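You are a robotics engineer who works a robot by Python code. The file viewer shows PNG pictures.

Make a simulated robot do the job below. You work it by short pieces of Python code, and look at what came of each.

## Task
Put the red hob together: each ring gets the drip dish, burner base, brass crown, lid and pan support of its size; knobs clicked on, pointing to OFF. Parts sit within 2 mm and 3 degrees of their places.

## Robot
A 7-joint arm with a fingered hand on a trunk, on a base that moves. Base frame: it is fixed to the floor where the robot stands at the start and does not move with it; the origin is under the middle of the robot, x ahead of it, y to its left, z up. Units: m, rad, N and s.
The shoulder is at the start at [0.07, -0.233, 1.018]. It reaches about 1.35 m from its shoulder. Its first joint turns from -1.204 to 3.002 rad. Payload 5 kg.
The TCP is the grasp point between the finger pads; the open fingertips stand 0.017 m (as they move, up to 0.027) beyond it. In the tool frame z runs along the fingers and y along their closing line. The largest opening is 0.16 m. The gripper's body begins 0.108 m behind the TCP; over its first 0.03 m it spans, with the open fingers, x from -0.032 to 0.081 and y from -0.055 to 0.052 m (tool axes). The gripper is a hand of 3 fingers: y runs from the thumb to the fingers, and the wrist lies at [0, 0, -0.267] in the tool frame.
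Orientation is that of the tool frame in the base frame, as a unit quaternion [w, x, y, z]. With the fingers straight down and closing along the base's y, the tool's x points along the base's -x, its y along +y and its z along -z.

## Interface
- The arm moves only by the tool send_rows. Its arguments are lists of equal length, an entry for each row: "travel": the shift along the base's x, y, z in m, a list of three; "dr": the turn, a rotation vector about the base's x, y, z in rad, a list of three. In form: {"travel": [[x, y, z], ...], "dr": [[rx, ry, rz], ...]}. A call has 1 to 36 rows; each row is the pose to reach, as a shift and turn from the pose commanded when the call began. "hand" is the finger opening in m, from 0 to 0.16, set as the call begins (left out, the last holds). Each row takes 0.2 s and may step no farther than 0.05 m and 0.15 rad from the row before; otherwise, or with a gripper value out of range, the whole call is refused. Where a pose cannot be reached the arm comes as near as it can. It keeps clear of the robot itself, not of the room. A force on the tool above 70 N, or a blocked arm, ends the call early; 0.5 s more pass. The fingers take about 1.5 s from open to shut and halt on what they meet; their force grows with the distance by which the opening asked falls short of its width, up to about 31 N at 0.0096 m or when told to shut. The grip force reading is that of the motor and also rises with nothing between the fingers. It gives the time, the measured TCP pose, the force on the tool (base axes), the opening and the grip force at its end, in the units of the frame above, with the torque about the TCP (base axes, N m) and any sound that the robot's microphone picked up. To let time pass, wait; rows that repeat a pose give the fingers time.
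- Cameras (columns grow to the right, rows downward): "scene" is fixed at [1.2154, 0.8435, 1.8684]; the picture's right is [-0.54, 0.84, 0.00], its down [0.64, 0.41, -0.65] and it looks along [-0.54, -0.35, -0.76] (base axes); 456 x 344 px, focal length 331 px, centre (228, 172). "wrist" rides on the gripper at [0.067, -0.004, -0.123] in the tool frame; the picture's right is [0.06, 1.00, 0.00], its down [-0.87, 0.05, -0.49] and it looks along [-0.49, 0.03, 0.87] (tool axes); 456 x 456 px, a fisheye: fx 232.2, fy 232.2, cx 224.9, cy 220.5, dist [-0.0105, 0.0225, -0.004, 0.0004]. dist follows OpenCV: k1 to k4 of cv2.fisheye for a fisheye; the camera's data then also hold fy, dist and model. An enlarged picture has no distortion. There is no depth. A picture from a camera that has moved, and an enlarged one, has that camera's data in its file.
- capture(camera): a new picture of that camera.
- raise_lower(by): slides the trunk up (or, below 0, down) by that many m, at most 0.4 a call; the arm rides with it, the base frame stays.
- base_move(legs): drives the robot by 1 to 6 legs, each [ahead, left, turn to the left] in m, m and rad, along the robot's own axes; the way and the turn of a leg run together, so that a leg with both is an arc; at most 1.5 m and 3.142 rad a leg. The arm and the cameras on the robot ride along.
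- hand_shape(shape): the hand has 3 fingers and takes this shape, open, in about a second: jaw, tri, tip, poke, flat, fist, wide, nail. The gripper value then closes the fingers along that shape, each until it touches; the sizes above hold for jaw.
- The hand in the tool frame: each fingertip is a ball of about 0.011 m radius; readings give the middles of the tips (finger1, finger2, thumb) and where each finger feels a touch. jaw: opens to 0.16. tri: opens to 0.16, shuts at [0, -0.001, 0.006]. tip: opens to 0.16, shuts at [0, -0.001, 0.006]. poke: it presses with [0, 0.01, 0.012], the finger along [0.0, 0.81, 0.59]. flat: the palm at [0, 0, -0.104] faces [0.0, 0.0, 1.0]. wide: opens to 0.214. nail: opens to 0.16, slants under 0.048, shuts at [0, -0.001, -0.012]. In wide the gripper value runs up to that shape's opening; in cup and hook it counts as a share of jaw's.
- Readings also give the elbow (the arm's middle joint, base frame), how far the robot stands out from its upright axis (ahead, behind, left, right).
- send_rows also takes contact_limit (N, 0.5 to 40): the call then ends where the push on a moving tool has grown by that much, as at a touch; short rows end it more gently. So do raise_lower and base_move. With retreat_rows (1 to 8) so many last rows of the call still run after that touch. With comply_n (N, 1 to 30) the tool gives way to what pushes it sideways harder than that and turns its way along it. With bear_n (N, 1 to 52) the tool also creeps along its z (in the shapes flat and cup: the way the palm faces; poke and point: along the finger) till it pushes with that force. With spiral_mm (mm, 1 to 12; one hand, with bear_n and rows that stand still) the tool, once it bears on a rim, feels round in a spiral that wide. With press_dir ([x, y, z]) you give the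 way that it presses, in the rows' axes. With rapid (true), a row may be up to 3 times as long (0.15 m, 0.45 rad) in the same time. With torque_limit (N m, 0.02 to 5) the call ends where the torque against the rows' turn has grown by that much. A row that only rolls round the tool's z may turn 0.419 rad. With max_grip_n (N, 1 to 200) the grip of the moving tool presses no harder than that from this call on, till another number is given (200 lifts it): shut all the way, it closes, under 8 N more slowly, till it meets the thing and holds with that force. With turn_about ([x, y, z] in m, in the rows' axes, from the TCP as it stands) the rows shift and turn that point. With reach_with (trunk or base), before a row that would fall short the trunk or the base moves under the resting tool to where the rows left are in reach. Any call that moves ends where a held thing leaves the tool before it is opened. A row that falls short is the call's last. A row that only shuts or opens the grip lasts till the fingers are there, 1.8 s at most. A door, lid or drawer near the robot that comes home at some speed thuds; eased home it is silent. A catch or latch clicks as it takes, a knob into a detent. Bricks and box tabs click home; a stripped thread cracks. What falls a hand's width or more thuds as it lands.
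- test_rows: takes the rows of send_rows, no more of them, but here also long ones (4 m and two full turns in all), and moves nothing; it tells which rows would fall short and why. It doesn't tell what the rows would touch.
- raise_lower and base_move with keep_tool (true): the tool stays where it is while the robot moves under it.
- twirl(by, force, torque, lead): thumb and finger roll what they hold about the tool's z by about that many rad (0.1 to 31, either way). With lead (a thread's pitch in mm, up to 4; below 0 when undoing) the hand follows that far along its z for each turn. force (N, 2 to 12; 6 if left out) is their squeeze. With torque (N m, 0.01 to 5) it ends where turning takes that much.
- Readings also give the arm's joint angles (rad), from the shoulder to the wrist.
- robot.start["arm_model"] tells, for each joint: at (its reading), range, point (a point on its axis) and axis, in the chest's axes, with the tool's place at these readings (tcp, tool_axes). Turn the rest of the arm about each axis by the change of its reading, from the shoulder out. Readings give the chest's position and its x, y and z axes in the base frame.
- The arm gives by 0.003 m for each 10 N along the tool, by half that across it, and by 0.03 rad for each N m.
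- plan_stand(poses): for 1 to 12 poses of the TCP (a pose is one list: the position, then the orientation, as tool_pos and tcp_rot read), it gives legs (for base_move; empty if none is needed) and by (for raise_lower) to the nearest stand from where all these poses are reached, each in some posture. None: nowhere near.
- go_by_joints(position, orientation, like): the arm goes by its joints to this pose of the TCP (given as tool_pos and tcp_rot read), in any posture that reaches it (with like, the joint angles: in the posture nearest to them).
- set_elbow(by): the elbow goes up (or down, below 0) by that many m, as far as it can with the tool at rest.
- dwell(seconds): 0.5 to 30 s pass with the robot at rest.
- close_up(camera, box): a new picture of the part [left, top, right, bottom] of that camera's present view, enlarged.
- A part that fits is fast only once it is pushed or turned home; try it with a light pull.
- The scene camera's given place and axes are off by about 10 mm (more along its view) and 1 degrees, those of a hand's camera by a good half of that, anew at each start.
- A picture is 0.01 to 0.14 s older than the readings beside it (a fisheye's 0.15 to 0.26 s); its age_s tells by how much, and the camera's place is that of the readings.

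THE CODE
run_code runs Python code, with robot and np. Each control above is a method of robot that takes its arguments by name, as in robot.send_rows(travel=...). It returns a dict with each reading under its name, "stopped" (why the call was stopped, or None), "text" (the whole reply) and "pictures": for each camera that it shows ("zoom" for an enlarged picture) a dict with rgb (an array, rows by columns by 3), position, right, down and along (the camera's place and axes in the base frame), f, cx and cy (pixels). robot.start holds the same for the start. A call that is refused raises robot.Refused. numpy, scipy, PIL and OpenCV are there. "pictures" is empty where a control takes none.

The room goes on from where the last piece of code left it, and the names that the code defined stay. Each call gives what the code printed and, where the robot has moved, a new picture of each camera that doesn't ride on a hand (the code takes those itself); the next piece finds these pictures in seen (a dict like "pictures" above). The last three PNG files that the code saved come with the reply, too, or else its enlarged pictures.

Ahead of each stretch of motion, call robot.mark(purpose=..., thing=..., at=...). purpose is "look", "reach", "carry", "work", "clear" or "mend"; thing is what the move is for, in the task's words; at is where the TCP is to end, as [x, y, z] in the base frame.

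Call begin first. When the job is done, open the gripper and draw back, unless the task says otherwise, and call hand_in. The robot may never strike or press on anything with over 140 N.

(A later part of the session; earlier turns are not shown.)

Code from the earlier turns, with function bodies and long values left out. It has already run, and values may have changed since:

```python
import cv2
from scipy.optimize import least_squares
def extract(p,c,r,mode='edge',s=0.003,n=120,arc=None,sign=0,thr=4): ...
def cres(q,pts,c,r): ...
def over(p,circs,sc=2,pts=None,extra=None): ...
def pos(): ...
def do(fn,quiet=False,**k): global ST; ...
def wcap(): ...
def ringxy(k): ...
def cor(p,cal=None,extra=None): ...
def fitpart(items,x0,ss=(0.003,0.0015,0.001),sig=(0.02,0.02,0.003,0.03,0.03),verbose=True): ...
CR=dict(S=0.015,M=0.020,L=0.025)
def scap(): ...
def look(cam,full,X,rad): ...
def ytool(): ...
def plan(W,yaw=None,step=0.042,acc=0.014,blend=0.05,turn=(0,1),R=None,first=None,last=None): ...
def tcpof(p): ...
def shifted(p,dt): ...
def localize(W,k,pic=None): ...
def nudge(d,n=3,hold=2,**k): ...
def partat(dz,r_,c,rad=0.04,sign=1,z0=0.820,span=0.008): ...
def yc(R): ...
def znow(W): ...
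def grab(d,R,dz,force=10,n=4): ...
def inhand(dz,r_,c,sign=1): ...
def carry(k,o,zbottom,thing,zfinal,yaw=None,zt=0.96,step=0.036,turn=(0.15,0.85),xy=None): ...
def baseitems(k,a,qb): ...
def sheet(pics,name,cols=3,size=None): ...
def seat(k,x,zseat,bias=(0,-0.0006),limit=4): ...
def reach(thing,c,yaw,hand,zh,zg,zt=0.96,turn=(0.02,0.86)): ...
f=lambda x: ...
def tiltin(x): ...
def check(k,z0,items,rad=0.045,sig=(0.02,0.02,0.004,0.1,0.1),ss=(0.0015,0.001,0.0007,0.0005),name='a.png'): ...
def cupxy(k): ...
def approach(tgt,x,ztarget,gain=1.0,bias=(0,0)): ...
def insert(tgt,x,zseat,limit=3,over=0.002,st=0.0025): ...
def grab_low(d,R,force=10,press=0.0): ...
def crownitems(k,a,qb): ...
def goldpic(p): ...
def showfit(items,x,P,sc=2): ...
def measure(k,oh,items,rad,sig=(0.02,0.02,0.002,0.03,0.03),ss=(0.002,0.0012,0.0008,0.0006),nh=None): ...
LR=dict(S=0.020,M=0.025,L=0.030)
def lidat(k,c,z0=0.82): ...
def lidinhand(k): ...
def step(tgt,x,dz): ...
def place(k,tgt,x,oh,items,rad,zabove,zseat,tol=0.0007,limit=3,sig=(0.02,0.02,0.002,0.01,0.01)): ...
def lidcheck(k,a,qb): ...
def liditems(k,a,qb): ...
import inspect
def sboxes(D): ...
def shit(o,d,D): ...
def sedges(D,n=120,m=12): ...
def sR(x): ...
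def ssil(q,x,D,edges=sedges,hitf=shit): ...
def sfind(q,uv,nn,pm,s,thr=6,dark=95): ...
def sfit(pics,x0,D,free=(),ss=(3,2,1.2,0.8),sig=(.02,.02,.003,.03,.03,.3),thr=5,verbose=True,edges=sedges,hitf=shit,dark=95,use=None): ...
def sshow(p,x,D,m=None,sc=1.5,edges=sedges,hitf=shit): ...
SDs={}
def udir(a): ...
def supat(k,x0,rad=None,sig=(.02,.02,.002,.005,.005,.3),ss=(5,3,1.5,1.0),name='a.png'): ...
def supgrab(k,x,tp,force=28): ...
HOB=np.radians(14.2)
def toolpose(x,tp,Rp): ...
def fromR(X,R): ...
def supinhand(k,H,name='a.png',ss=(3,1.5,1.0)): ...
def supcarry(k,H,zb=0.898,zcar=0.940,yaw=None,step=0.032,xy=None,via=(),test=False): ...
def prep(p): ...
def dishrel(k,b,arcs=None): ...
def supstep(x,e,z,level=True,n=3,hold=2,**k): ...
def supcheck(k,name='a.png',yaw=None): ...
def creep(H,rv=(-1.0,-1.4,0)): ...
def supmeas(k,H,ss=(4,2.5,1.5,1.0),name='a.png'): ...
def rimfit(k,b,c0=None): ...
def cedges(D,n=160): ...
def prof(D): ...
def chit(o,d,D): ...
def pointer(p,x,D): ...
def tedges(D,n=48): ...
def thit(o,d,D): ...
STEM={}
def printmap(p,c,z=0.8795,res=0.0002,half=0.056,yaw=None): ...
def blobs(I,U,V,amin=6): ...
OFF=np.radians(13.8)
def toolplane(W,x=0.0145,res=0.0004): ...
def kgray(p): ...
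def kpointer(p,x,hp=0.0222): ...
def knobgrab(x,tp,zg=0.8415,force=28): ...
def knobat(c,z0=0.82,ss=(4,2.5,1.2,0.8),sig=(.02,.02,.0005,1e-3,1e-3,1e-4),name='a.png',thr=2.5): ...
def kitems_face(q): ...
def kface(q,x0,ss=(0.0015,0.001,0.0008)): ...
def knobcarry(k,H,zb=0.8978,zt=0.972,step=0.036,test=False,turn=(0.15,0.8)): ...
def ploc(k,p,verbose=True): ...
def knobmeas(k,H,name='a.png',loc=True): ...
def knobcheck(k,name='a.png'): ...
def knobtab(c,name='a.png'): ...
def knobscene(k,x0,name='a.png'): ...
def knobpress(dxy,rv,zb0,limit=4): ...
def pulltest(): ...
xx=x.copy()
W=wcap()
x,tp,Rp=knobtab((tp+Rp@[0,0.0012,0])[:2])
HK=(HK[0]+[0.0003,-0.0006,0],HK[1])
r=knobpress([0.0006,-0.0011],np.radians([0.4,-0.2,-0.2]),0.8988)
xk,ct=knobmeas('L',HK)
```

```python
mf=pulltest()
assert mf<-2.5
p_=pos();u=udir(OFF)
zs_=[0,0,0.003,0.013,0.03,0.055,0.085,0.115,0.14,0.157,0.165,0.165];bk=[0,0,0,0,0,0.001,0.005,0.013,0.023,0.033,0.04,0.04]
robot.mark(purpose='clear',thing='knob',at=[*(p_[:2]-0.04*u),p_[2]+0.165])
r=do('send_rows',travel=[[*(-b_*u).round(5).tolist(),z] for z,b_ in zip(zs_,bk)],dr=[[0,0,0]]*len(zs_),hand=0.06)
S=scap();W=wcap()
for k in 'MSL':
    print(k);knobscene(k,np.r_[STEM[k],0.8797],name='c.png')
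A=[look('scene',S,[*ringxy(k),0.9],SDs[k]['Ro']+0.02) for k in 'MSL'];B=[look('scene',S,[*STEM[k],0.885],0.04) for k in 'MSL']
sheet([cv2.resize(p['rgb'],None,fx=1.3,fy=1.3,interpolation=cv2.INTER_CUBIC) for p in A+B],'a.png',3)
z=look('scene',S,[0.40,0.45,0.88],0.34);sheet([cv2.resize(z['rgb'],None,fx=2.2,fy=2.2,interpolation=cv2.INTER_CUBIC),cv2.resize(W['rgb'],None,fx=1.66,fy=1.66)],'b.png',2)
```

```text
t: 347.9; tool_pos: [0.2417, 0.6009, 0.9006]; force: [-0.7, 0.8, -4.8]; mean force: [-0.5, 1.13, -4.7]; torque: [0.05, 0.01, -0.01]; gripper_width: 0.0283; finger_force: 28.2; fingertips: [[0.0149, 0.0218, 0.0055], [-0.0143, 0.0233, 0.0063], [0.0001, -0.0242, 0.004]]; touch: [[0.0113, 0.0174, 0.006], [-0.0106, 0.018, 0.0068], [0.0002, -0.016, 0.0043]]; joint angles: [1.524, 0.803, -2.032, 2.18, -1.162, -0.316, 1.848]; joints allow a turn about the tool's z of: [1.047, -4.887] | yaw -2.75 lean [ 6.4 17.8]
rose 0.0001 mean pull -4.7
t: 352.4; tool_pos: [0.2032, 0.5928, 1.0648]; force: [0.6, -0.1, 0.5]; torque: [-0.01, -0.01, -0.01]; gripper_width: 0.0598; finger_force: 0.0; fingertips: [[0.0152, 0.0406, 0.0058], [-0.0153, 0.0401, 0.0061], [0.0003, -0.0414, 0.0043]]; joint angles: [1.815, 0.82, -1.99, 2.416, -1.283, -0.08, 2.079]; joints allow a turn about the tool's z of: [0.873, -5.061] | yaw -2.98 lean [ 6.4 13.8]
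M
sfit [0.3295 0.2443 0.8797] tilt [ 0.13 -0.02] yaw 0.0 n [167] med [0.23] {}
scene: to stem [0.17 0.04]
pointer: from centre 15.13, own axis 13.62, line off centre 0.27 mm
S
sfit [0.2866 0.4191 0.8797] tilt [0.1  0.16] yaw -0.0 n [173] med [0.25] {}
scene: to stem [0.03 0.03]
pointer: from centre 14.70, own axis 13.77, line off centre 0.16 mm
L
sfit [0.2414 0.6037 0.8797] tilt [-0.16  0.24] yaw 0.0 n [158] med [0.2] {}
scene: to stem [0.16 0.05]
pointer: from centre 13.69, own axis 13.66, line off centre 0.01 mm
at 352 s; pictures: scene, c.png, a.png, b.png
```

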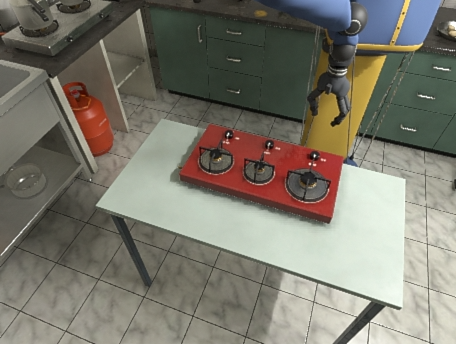

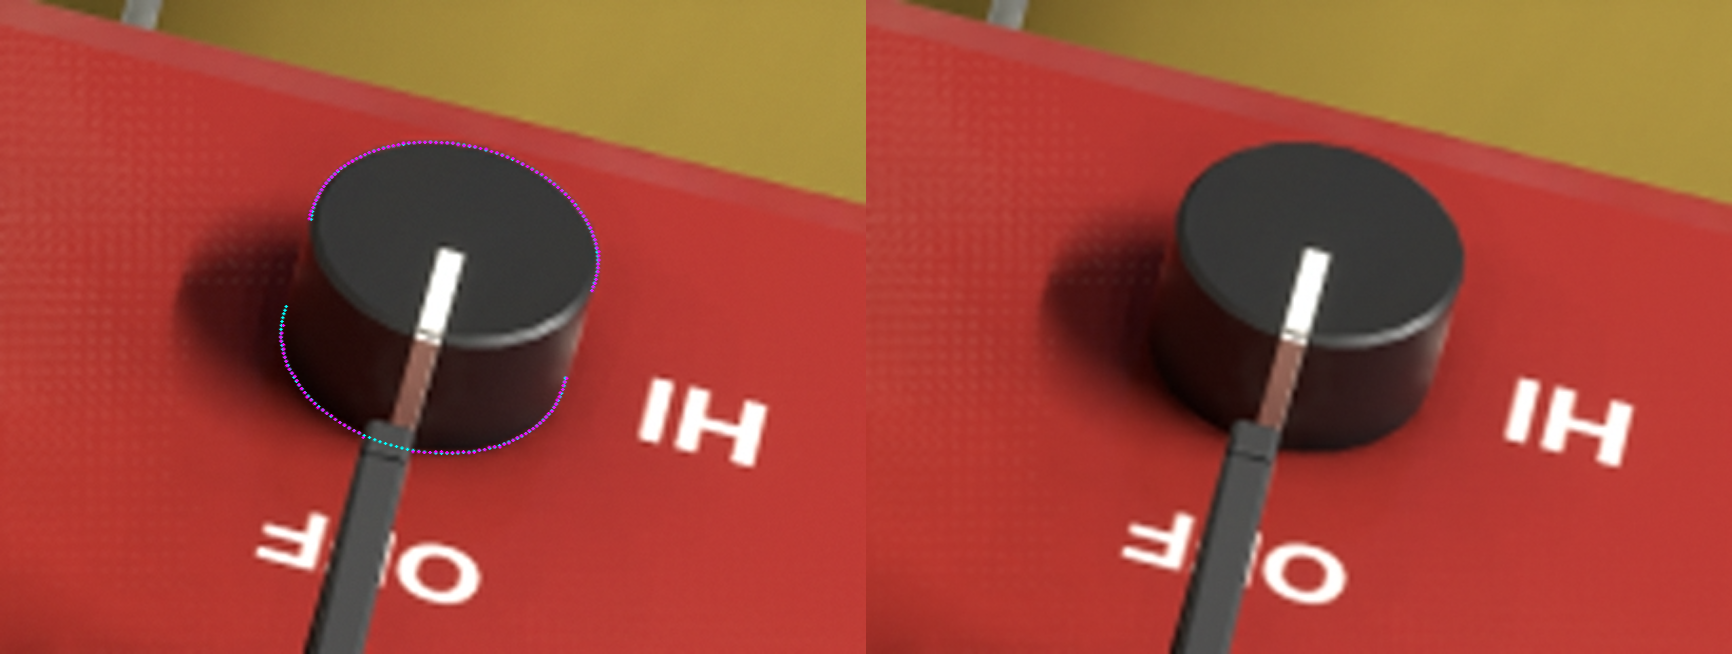

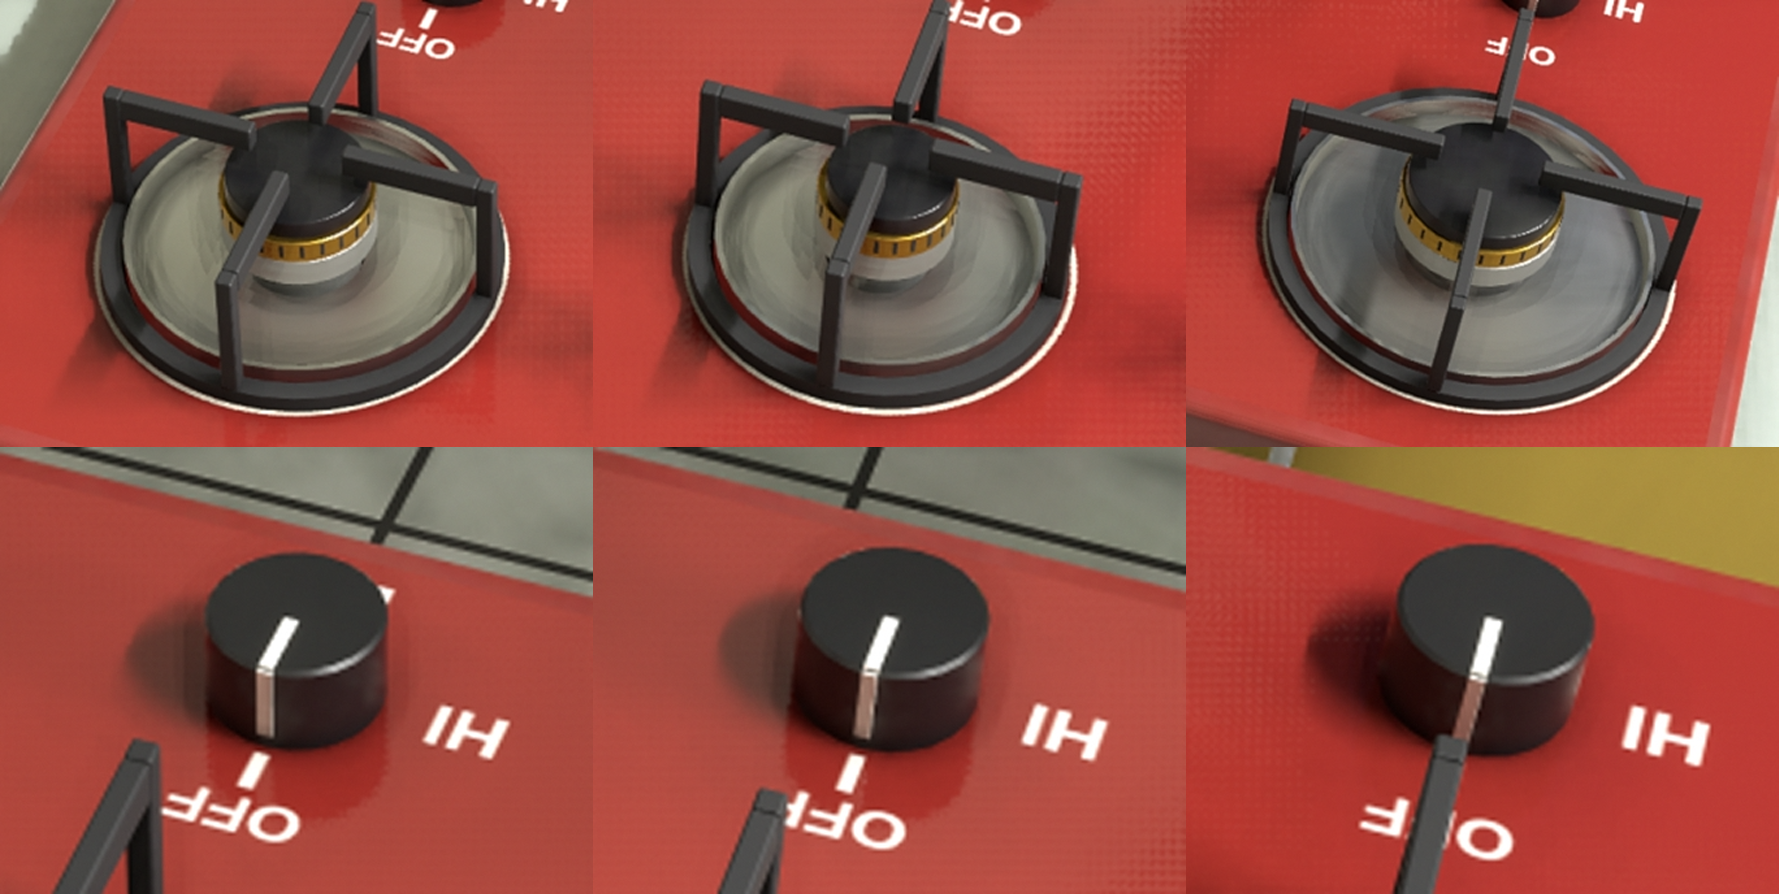

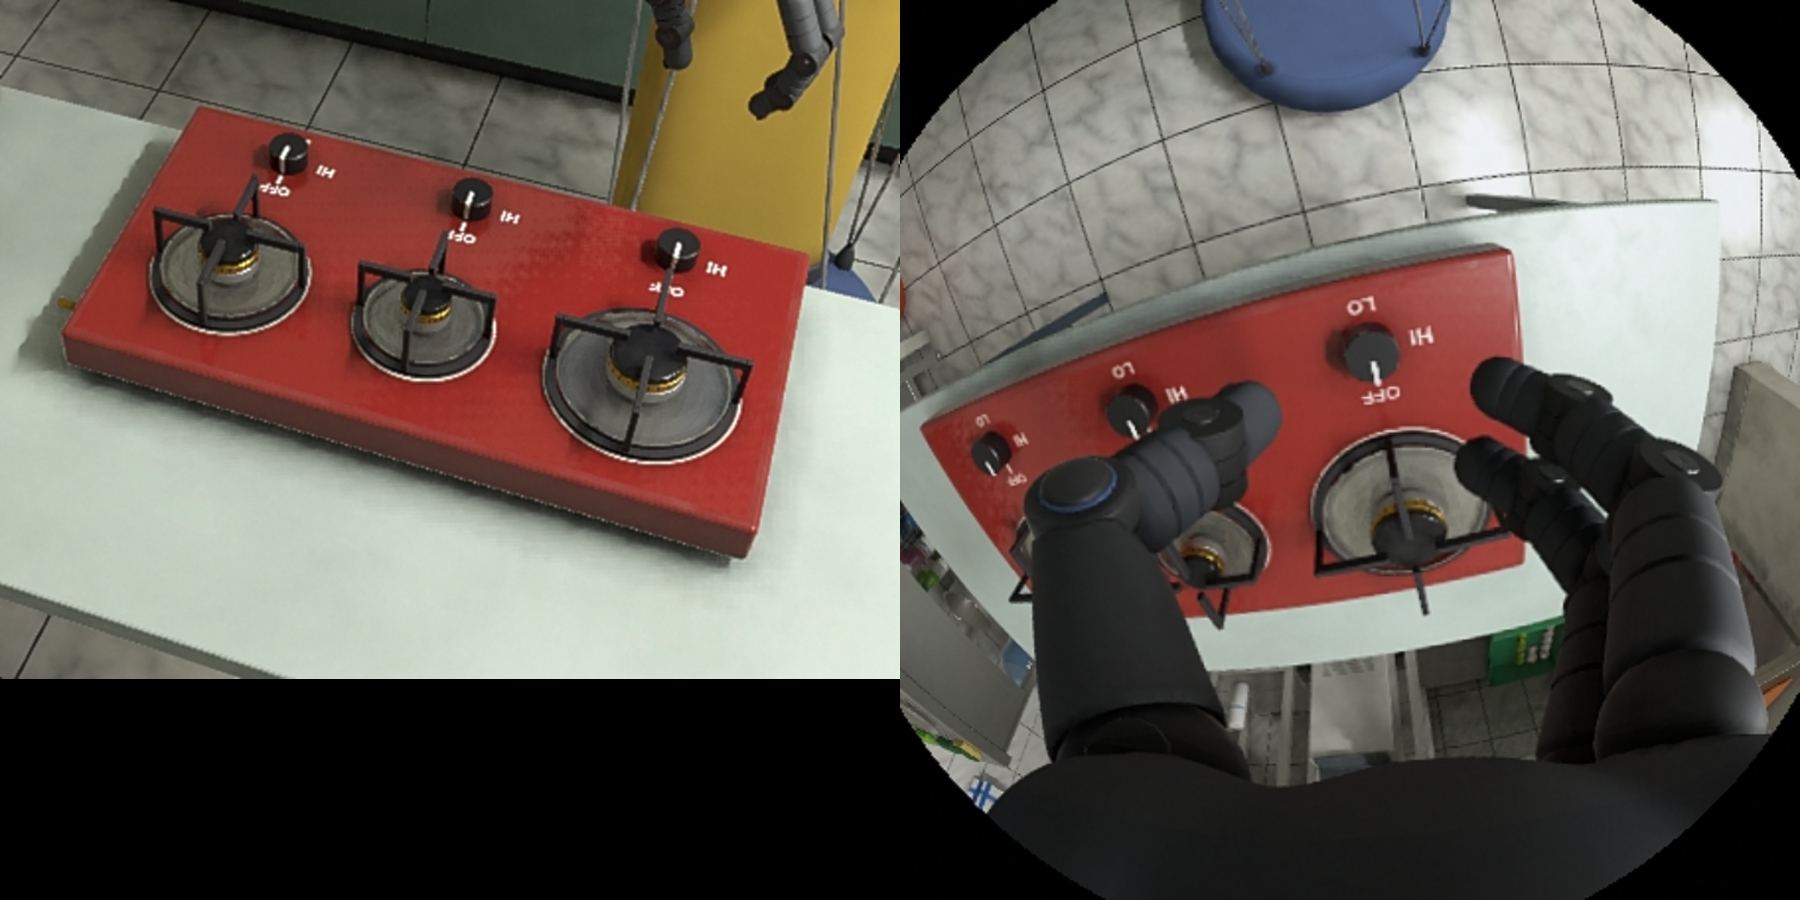

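```python
ims=[]
for k,a in zip('MSL',A):
    print('==',k);D=SDs[k];x0=np.r_[ringxy(k),0.8797,0,0,HOB]
    xs,_,Ms=sfit([prep(a)],x0,D,ss=(2.5,1.5,1.0),sig=(.005,.005,.00005,.03,.03,.05),dark=125,use=lambda qi,K:(K!=2)&(K!=3))
    print('support off',((xs[:2]-ringxy(k))*1e3).round(1))
    R_={'S':0.052,'M':0.062,'L':0.072}[k];q=dict(cor(a),fixed=True);c=np.r_[ringxy(k),0.8897]
    for s in(0.002,0.0012):
        pts=extract(q,c,R_,s=s,n=240,sign=-1,thr=6,arc=('near',120))
        so=least_squares(lambda v:cres(q,pts,[*v,0.8897],R_),c[:2],loss='cauchy',f_scale=0.5,x_scale=1e-3);c[:2]=so.x
    print('dish off',((c[:2]-ringxy(k))*1e3).round(1),len(pts),np.median(np.abs(so.fun)).round(2))
    z=look('scene',S,[*ringxy(k),0.915],0.04);qz=dict(cor(z),fixed=True)
    it=[(qz,0.012,LR[k]-0.0003,dict(arc=('far',80),sign=1,thr=2.5)),(qz,0.005,LR[k],dict(arc=('near',60),sign=1,thr=2))]
    xl,P=fitpart(it,np.r_[ringxy(k),0.9102,0,0],ss=(0.0015,0.001,0.0007),sig=(.02,.02,.00003,.02,.02));print('lid off',((xl[:2]-ringxy(k))*1e3).round(1))
    ims+=[over(a,[(c,R_)],1.3,pts)];ims+=showfit(it,xl,P,1.3)
sheet(ims[0::2]+ims[1::2],'a.png',3)
```

```text
== M
sfit [0.4808 0.2836 0.8833] tilt [-0.03  0.05] yaw 14.78 n [236] med [0.23] {}
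support off [2.7 2.8]
dish off [-1.   0.1] 143 0.18
fit [0.4784 0.2807 0.9102] tilt deg [2.  1.2] n [39, 34] med [0.4, 0.61]
lid off [ 0.3 -0. ]
== S
sfit [0.4357 0.455  0.8797] tilt [ 0.17 -0.1 ] yaw 14.41 n [194] med [0.4] {}
support off [ 0.6 -0.7]
dish off [-0.3 -1. ] 153 0.2
fit [0.436  0.4571 0.9102] tilt deg [1.3 0.2] n [35, 35] med [0.35, 0.7]
lid off [0.9 1.4]
== L
sfit [0.3922 0.6406 0.882 ] tilt [-0.06  0.01] yaw 15.05 n [249] med [0.26] {}
support off [2.5 0.3]
dish off [0.3 0.1] 153 0.17
fit [0.3904 0.6399 0.9102] tilt deg [ 0.9 -0.5] n [37, 37] med [0.32, 0.49]
lid off [ 0.6 -0.4]
at 352 s; pictures: a.png
```

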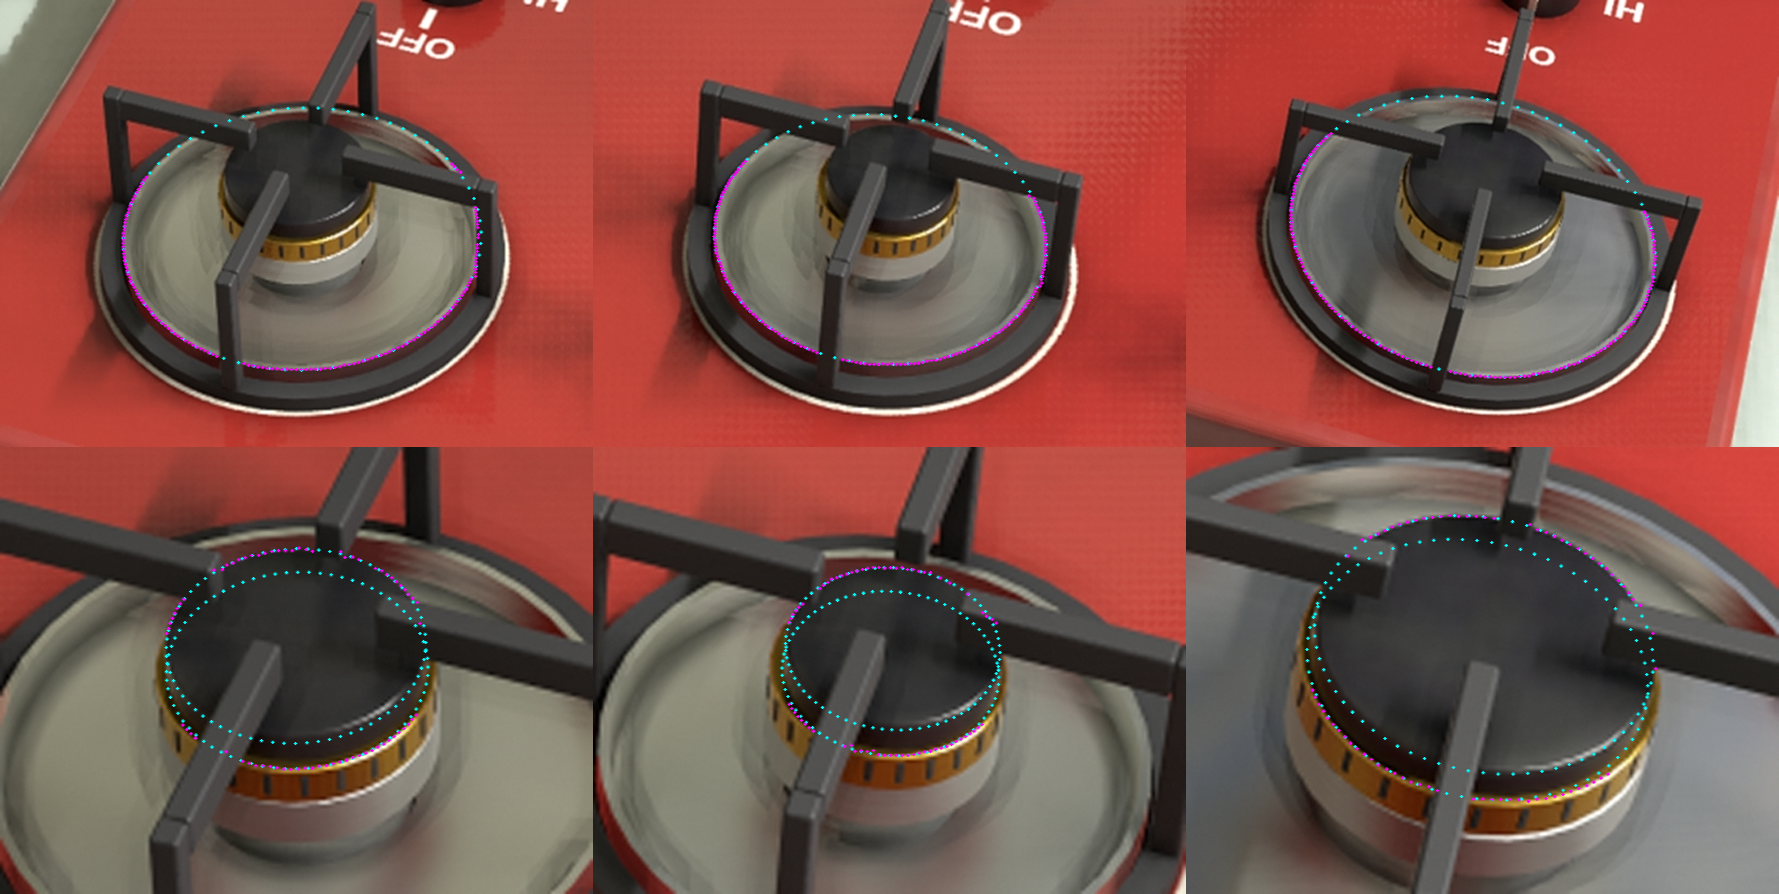

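```python
for k,a in zip('MSL',A):
    q=prep(a);xs,_,Ms=sfit([q],np.r_[ringxy(k),0.8797,0,0,HOB],SDs[k],ss=(2.5,1.5,1.0),sig=(.005,.005,.00005,.03,.03,.05),dark=125,use=lambda qi,K:(K!=2)&(K!=3),verbose=False)
    v=xs[:3]-q['position'];X=xs[:3]+v*(0.8797-xs[2])/v[2];print(k,'support off',((X[:2]-ringxy(k))*1e3).round(1),'tilt',np.degrees(xs[3:5]).round(1),'yaw-hob',np.degrees(xs[5]-OFF).round(1))
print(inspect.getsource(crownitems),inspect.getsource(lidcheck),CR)
zw=look('wrist',W,[*ringxy('S'),0.913],0.032);zs2=look('scene',S,[*ringxy('S'),0.913],0.03)
ims=[]
for z in(zw,zs2):
    q=dict(cor(z),fixed=True);ims.append(over(q,[([*ringxy('S'),0.9152],CR['S']),([*(ringxy('S')+[0.0003,0.0012]),0.9222],LR['S']-0.0003)],1.9))
sheet(ims,'a.png',2)
```

```text
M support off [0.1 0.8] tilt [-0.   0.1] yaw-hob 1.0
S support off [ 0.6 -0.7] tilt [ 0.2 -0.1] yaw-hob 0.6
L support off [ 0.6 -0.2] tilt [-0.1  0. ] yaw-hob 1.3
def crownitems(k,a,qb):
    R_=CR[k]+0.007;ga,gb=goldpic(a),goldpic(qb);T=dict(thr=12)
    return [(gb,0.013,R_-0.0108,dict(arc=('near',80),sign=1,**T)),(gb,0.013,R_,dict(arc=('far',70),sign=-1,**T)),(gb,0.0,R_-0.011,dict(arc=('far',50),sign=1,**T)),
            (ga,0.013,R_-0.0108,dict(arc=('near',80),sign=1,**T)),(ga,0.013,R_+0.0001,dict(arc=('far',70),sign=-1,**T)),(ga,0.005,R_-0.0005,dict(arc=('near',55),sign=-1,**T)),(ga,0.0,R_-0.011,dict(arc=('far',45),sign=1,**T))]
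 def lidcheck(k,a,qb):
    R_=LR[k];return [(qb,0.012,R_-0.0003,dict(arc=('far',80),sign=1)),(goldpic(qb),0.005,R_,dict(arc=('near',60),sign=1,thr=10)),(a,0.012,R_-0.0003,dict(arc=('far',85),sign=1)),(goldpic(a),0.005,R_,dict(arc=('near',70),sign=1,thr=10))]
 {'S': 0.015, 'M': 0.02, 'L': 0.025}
at 352 s; pictures: a.png
```

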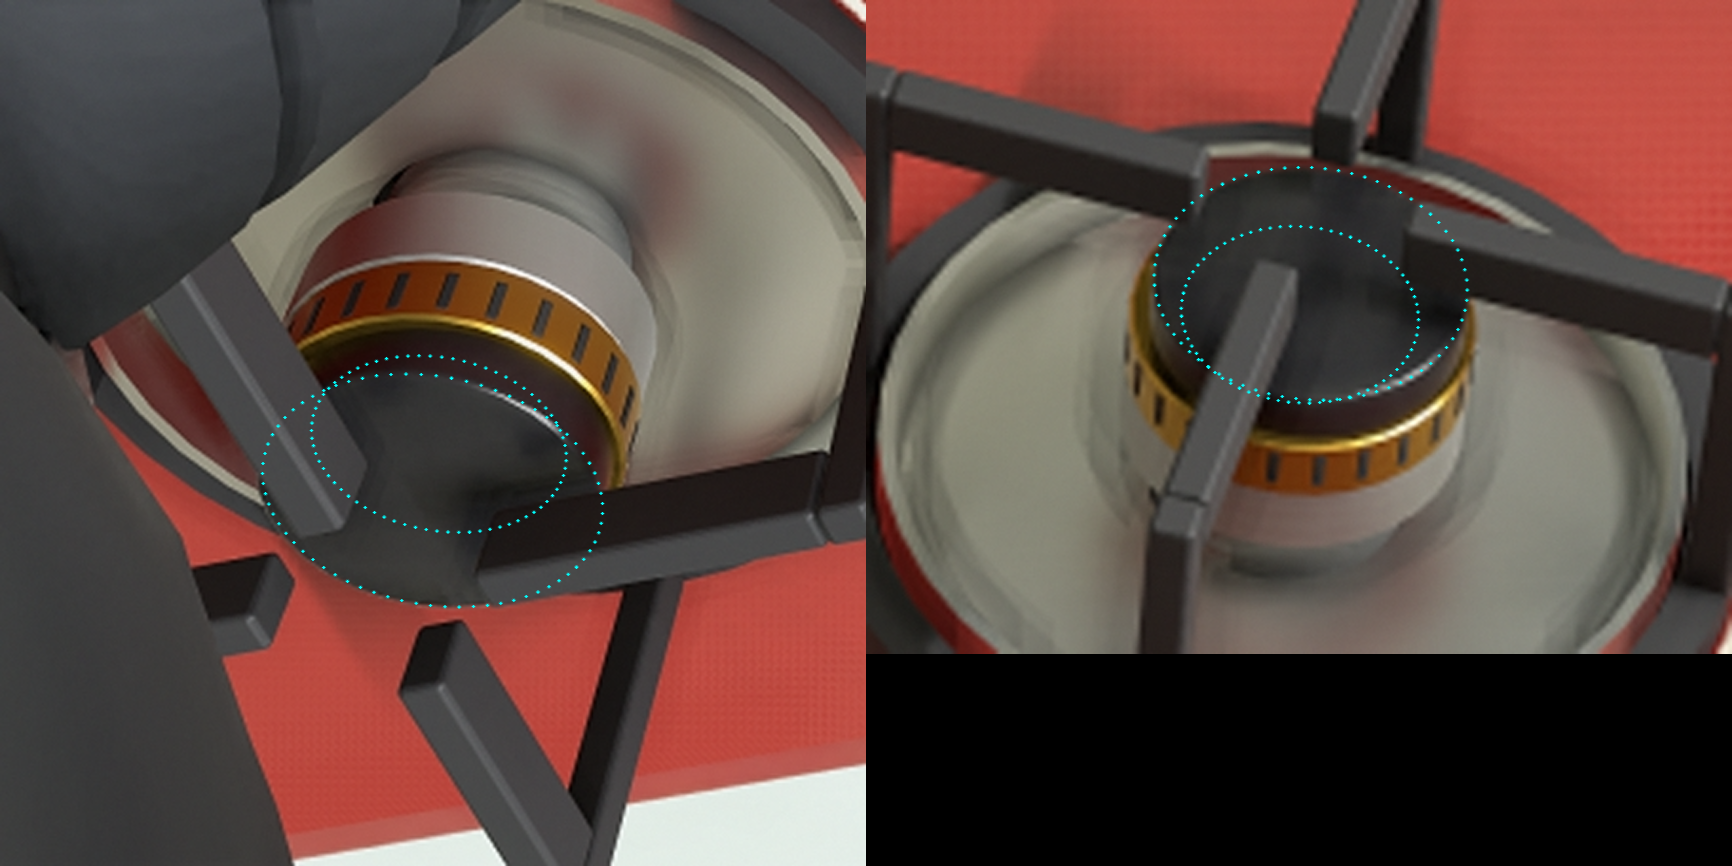

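Request:
hand_in()

```text
Handed in.
```

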